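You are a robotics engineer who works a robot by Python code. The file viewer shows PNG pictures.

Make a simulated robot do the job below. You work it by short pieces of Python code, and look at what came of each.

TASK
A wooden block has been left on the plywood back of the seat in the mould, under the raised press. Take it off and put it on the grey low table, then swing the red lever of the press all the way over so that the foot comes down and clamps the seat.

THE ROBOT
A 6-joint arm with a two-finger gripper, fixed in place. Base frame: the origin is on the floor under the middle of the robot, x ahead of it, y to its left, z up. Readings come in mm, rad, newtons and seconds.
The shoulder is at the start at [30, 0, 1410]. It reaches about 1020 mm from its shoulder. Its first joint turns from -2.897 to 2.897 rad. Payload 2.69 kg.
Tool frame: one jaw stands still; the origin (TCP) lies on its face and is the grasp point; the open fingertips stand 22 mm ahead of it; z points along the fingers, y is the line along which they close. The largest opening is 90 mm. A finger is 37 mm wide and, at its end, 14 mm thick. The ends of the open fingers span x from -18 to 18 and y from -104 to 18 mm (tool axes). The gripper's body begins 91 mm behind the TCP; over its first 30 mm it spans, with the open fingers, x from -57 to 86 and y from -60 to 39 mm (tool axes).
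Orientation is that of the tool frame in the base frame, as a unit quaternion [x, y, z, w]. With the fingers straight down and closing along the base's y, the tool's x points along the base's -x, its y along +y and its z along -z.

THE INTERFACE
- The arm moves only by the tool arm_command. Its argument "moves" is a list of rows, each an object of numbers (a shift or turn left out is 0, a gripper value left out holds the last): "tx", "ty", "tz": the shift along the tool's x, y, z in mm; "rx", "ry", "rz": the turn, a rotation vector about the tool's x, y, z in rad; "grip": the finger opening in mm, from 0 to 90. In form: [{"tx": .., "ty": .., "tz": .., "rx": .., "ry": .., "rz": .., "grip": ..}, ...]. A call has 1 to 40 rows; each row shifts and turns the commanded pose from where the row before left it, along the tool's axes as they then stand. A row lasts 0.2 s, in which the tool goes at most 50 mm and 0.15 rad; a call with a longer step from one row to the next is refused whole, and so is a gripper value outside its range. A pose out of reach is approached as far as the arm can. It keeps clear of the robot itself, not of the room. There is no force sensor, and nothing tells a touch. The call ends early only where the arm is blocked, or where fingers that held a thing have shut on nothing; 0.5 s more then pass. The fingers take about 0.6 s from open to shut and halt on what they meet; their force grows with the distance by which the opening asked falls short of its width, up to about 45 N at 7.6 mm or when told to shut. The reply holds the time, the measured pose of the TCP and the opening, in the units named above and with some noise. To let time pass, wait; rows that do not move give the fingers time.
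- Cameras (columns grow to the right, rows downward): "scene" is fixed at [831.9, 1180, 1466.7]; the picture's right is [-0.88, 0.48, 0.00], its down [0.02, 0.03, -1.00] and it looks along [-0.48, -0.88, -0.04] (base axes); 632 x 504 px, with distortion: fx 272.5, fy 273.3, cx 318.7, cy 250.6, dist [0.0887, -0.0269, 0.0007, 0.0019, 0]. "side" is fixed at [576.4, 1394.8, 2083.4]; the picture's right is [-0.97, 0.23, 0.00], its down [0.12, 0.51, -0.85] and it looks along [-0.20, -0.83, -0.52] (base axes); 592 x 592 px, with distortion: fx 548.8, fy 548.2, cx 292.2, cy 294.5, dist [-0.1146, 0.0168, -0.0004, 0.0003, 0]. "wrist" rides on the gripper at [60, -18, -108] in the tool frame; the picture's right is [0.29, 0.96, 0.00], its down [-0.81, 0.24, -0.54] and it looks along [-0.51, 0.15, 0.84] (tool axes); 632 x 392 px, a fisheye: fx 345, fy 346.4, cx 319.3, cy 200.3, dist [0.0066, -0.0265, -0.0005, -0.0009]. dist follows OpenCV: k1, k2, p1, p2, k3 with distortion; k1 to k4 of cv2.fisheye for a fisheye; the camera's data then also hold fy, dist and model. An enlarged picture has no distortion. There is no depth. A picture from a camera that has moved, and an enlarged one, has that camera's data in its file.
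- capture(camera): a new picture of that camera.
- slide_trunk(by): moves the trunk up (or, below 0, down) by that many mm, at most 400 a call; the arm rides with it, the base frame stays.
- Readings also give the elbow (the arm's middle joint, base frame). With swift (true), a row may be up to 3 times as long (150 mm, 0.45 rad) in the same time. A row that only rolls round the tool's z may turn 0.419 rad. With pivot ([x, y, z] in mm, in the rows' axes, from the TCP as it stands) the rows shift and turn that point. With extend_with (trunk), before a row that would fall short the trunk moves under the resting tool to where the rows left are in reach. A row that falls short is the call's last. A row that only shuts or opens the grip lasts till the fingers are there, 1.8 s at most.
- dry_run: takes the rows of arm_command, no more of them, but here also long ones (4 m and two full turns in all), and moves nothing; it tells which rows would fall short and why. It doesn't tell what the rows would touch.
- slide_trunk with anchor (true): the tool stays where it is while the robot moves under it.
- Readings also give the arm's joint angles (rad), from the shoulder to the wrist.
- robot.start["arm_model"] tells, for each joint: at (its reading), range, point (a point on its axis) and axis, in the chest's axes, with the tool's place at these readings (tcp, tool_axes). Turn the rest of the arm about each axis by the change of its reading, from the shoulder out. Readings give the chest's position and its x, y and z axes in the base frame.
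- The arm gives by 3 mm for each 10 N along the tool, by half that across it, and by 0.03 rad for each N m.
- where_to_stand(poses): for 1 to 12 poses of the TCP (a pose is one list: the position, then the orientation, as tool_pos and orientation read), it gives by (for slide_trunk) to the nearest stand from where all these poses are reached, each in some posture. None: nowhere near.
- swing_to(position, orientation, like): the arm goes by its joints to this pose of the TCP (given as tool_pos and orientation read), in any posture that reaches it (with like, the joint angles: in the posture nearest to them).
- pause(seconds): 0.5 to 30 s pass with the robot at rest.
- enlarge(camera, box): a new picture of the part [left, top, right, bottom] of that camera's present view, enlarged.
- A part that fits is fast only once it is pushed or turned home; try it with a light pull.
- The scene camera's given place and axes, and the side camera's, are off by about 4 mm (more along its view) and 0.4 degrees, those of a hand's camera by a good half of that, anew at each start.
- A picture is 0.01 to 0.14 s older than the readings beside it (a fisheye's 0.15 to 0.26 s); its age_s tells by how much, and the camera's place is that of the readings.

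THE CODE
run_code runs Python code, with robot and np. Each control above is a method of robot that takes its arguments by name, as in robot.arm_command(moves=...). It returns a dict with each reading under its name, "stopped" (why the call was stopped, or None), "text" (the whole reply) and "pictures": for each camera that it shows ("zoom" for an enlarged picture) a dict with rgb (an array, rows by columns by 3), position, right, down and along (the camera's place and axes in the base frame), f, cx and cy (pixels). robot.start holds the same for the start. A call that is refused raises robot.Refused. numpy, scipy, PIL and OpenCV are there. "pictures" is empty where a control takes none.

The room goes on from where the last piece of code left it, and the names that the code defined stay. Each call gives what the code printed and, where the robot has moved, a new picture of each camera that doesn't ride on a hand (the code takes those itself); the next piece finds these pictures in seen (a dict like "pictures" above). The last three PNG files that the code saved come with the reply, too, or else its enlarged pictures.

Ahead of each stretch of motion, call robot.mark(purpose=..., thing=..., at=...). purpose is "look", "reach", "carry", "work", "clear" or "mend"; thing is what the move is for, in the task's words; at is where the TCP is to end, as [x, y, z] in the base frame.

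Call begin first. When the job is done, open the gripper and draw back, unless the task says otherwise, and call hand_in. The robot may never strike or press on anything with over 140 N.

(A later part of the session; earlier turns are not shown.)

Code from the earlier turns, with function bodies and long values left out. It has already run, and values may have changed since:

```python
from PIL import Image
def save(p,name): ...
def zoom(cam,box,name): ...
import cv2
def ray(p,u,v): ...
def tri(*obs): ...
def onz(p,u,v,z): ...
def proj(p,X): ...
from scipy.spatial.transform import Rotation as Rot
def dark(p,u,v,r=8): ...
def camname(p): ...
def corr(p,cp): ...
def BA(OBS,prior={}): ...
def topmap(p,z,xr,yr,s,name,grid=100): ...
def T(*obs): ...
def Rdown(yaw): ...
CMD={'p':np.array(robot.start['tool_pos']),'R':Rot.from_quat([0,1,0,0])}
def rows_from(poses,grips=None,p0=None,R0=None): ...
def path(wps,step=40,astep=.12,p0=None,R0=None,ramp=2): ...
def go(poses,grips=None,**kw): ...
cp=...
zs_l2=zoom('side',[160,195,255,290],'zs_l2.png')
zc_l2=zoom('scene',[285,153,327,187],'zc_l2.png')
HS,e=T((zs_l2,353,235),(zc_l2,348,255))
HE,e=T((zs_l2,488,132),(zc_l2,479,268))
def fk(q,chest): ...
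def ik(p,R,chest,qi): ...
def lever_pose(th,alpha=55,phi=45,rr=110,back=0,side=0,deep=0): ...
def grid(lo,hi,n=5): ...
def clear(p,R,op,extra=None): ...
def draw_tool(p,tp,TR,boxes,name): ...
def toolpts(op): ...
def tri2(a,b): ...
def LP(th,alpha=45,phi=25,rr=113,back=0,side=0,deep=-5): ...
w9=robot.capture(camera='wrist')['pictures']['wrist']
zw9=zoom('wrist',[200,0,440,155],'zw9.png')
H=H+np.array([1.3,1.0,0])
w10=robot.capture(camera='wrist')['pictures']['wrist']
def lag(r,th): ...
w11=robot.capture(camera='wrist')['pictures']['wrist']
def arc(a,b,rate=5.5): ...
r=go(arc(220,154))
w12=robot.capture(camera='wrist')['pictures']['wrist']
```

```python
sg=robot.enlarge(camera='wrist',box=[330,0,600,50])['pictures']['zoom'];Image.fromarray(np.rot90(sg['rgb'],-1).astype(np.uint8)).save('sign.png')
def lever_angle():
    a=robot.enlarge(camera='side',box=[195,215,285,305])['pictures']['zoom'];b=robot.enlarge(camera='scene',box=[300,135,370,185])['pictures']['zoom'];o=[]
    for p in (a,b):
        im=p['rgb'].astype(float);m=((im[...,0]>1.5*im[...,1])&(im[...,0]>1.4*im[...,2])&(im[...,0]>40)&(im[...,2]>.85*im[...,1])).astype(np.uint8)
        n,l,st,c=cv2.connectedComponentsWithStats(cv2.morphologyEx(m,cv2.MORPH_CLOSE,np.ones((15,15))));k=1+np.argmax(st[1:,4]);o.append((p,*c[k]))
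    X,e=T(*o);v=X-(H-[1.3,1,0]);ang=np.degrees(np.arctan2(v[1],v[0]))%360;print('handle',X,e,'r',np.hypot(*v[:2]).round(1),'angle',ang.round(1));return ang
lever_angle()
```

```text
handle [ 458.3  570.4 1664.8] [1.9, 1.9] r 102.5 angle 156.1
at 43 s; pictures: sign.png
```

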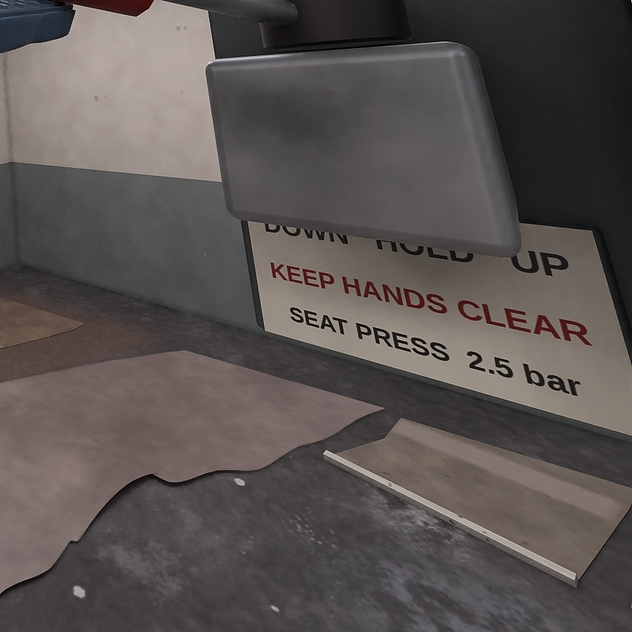

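```python
robot.mark(purpose='work',thing='red lever',at=[float(x) for x in LP(140)[0]])
r=go(arc(154,135,rate=4));lag(r,135)
lever_angle()
w13=robot.capture(camera='wrist')['pictures']['wrist'];save(w13,'w13.png')
zs13=zoom('side',[155,180,315,340],'zs13.png')
```

```text
clock: 44.8
tool_pos: [465.0, 605.3, 1655.7]
orientation: [-0.319, 0.572, -0.423, 0.626]
gripper_width: 21.3
joint angles: [-1.262, 0.693, 0.0, 1.18, 1.367, -1.403, -2.34]
elbow: [117.7, 275.2, 1694.3]
joints allow a turn about the tool's z of: [5.236, -0.524]
trunk travel left (down, up): [-479.0, 61.0]
chest position: [-1.0, -1.5, 1408.4]
chest axes: [[1.0, 0.0, -0.0002], [0.0, 1.0, 0.0009], [0.0002, -0.0009, 1.0]]
stopped None cmd [ 470.2  614.5 1655.6]
lag tangential 10.2 radial -2.8 z 0.1 rot [ 0.8  0.5 -0.2]
handle [ 473.7  593.2 1664.1] [3.0, 3.0] r 101.3 angle 140.6
zs13.png (592, 592, 3) {'position': array([ 576.4, 1394.8, 2083.4]), 'right': array([-1. ,  0.2,  0. ]), 'down': array([ 0.1,  0.5, -0.9]), 'along': array([-0.2, -0.8, -0.5]), 'f': 2006.4, 'cx': 508.0, 'cy': 424.1, 'age_s': 0.096}
at 45 s; pictures: scene, side, w13.png, zs13.png
```

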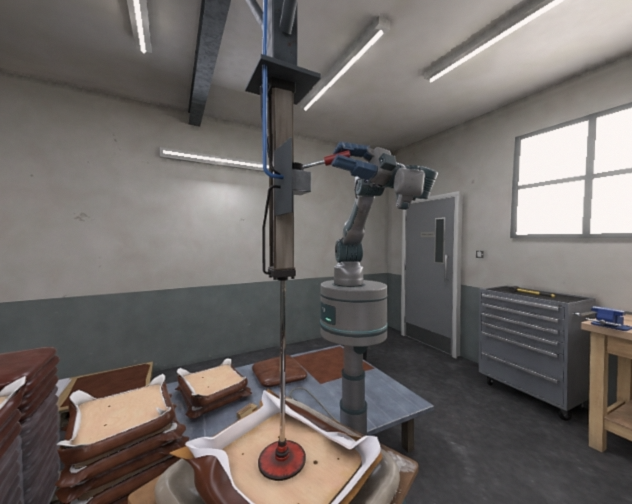

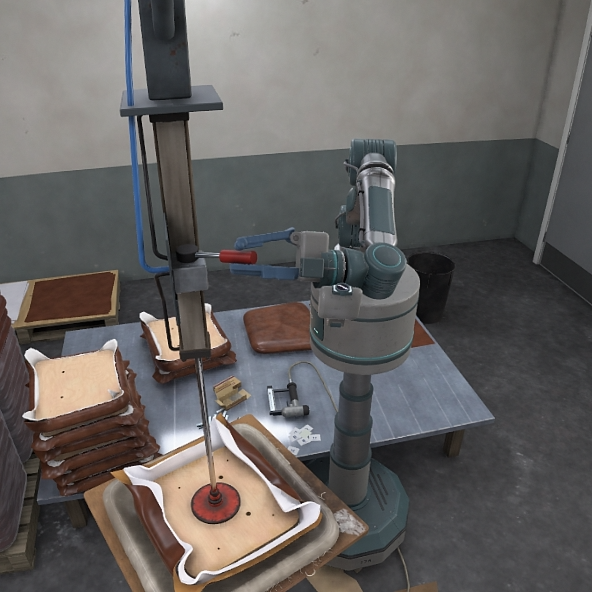

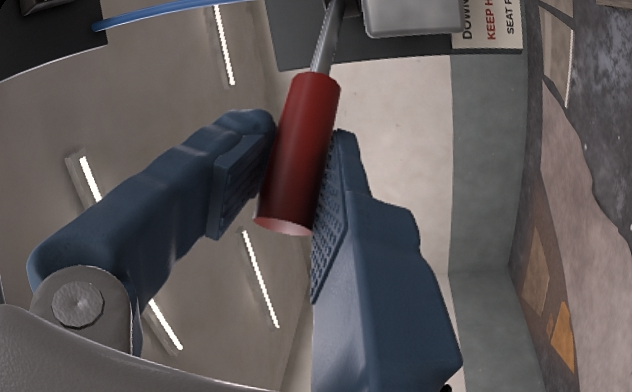

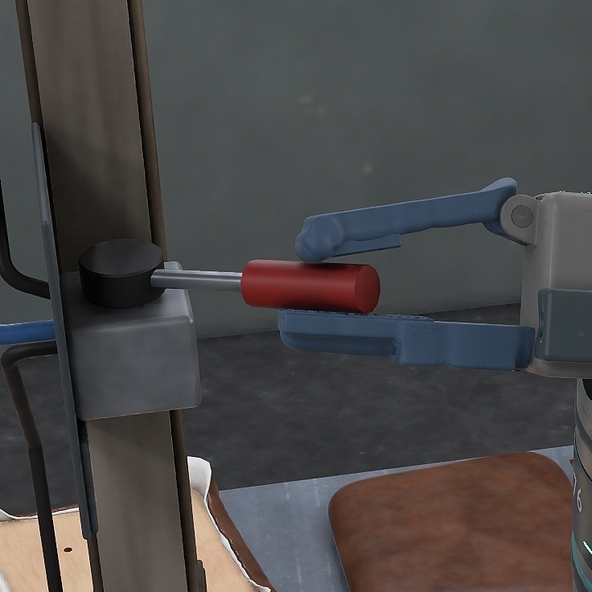

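```python
e_=onz(corr(zs13,cp),367,289,1669.6)-(H-[1.3,1,0]);print('end angle',np.degrees(np.arctan2(e_[1],e_[0])),np.hypot(*e_[:2]))
Rf=CMD['R'];p_=CMD['p'];END=p_+Rf.apply([0,10,-120])+np.array([0,-45,0])
robot.mark(purpose='clear',thing='red lever',at=[float(x) for x in END])
out=path([(p_+Rf.apply([0,6,-55]),Rf),(END,Rf)],step=30)
r=go([(p_,Rf)]+out,[60]+[None]*len(out))
lever_angle()
zs14=zoom('side',[155,180,315,340],'zs14.png')
zs15=zoom('side',[150,430,290,570],'zs15.png')
zc15=zoom('scene',[230,410,340,500],'zc15.png')
```

```text
end angle 139.8617206706293 134.4589181247269
clock: 47.3
tool_pos: [353.6, 581.7, 1628.7]
orientation: [-0.325, 0.564, -0.427, 0.628]
gripper_width: 60.0
joint angles: [-1.422, 0.565, 0.0, 1.48, 1.4, -1.576, -2.208]
elbow: [69.2, 245.7, 1730.4]
joints allow a turn about the tool's z of: [5.061, -0.698]
trunk travel left (down, up): [-479.0, 61.0]
chest position: [1.5, 4.9, 1407.1]
chest axes: [[1.0, 0.0, -0.0008], [0.0, 1.0, -0.0029], [0.0008, 0.0029, 1.0]]
stopped None cmd [ 353.7  583.2 1628.5]
handle [ 471.7  595.7 1663.2] [0.2, 0.2] r 104.4 angle 140.3
zs14.png (592, 592, 3) {'position': array([ 576.4, 1394.8, 2083.4]), 'right': array([-1. ,  0.2,  0. ]), 'down': array([ 0.1,  0.5, -0.9]), 'along': array([-0.2, -0.8, -0.5]), 'f': 2006.4, 'cx': 508.0, 'cy': 424.1, 'age_s': 0.066}
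zs15.png (592, 592, 3) {'position': array([ 576.4, 1394.8, 2083.4]), 'right': array([-1. ,  0.2,  0. ]), 'down': array([ 0.1,  0.5, -0.9]), 'along': array([-0.2, -0.8, -0.5]), 'f': 2163.0, 'cx': 591.7, 'cy': -538.6, 'age_s': 0.066}
zc15.png (504, 632, 3) {'position': array([ 831.9, 1180. , 1466.7]), 'right': array([-0.9,  0.5,  0. ]), 'down': array([ 0.,  0., -1.]), 'along': array([-0.5, -0.9, -0. ]), 'f': 1613.5, 'cx': 509.9, 'cy': -902.3, 'age_s': 0.05}
at 47 s; pictures: scene, side, zs14.png, zs15.png, zc15.png
```

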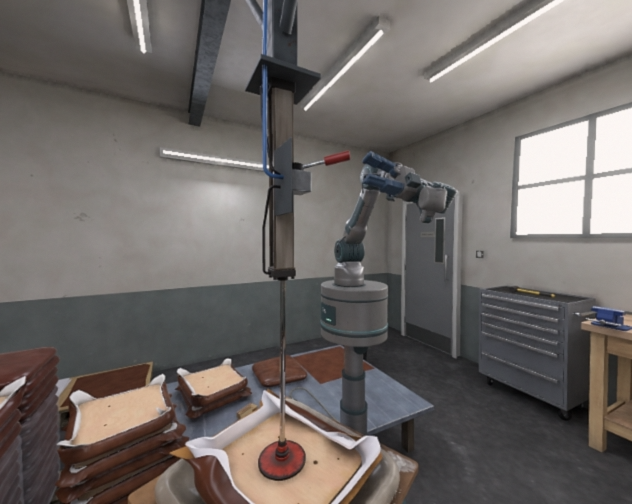

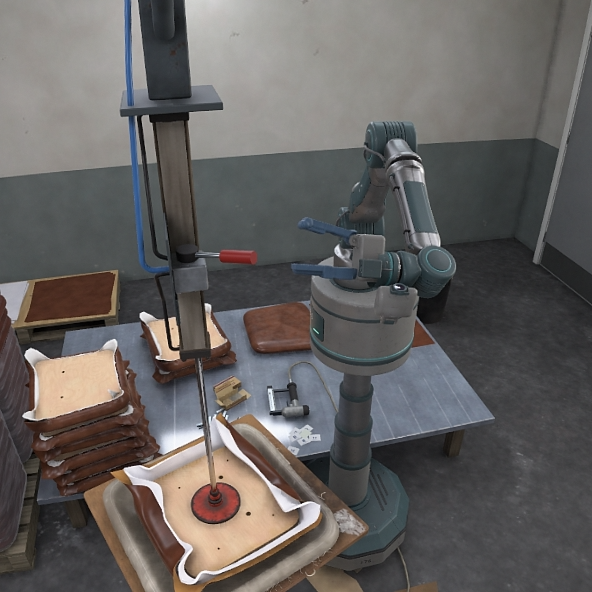

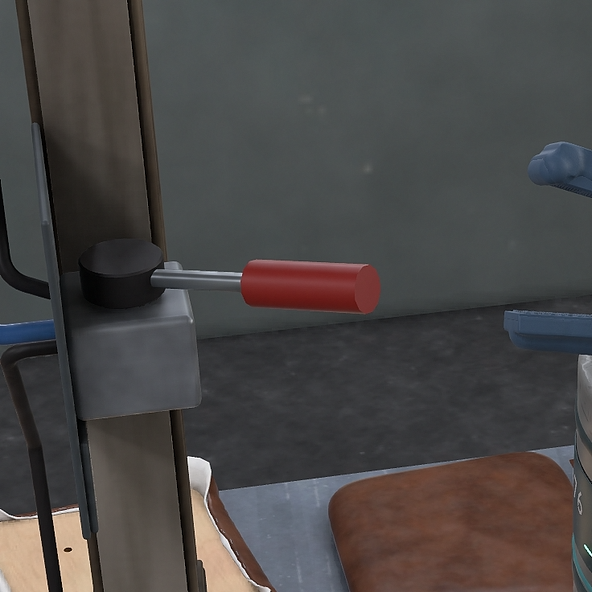

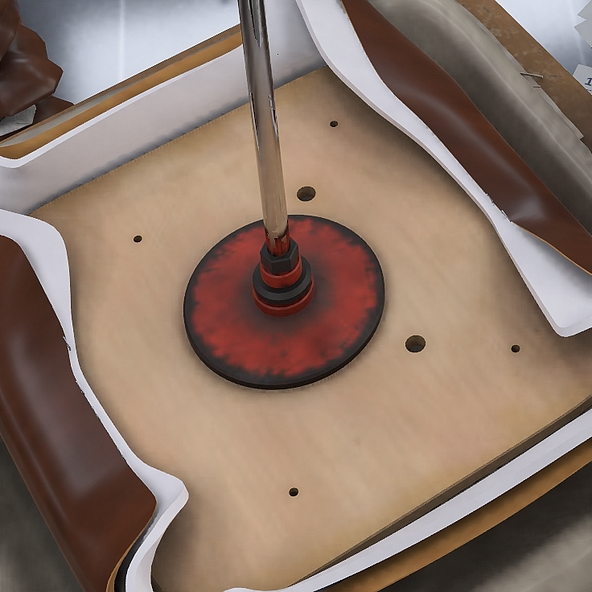

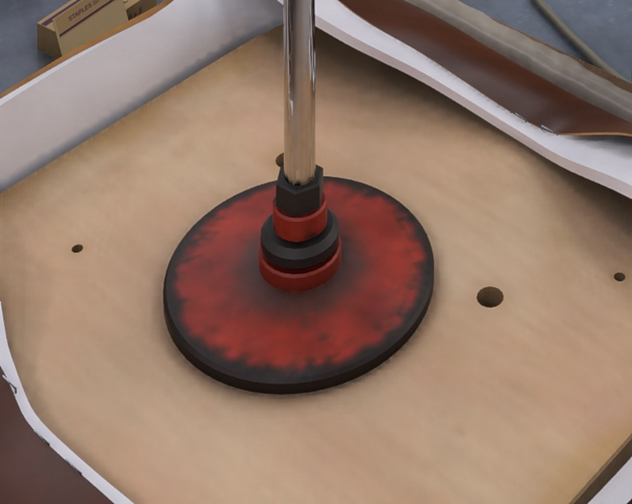

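Request:
hand_in()

```text
Handed in.
```

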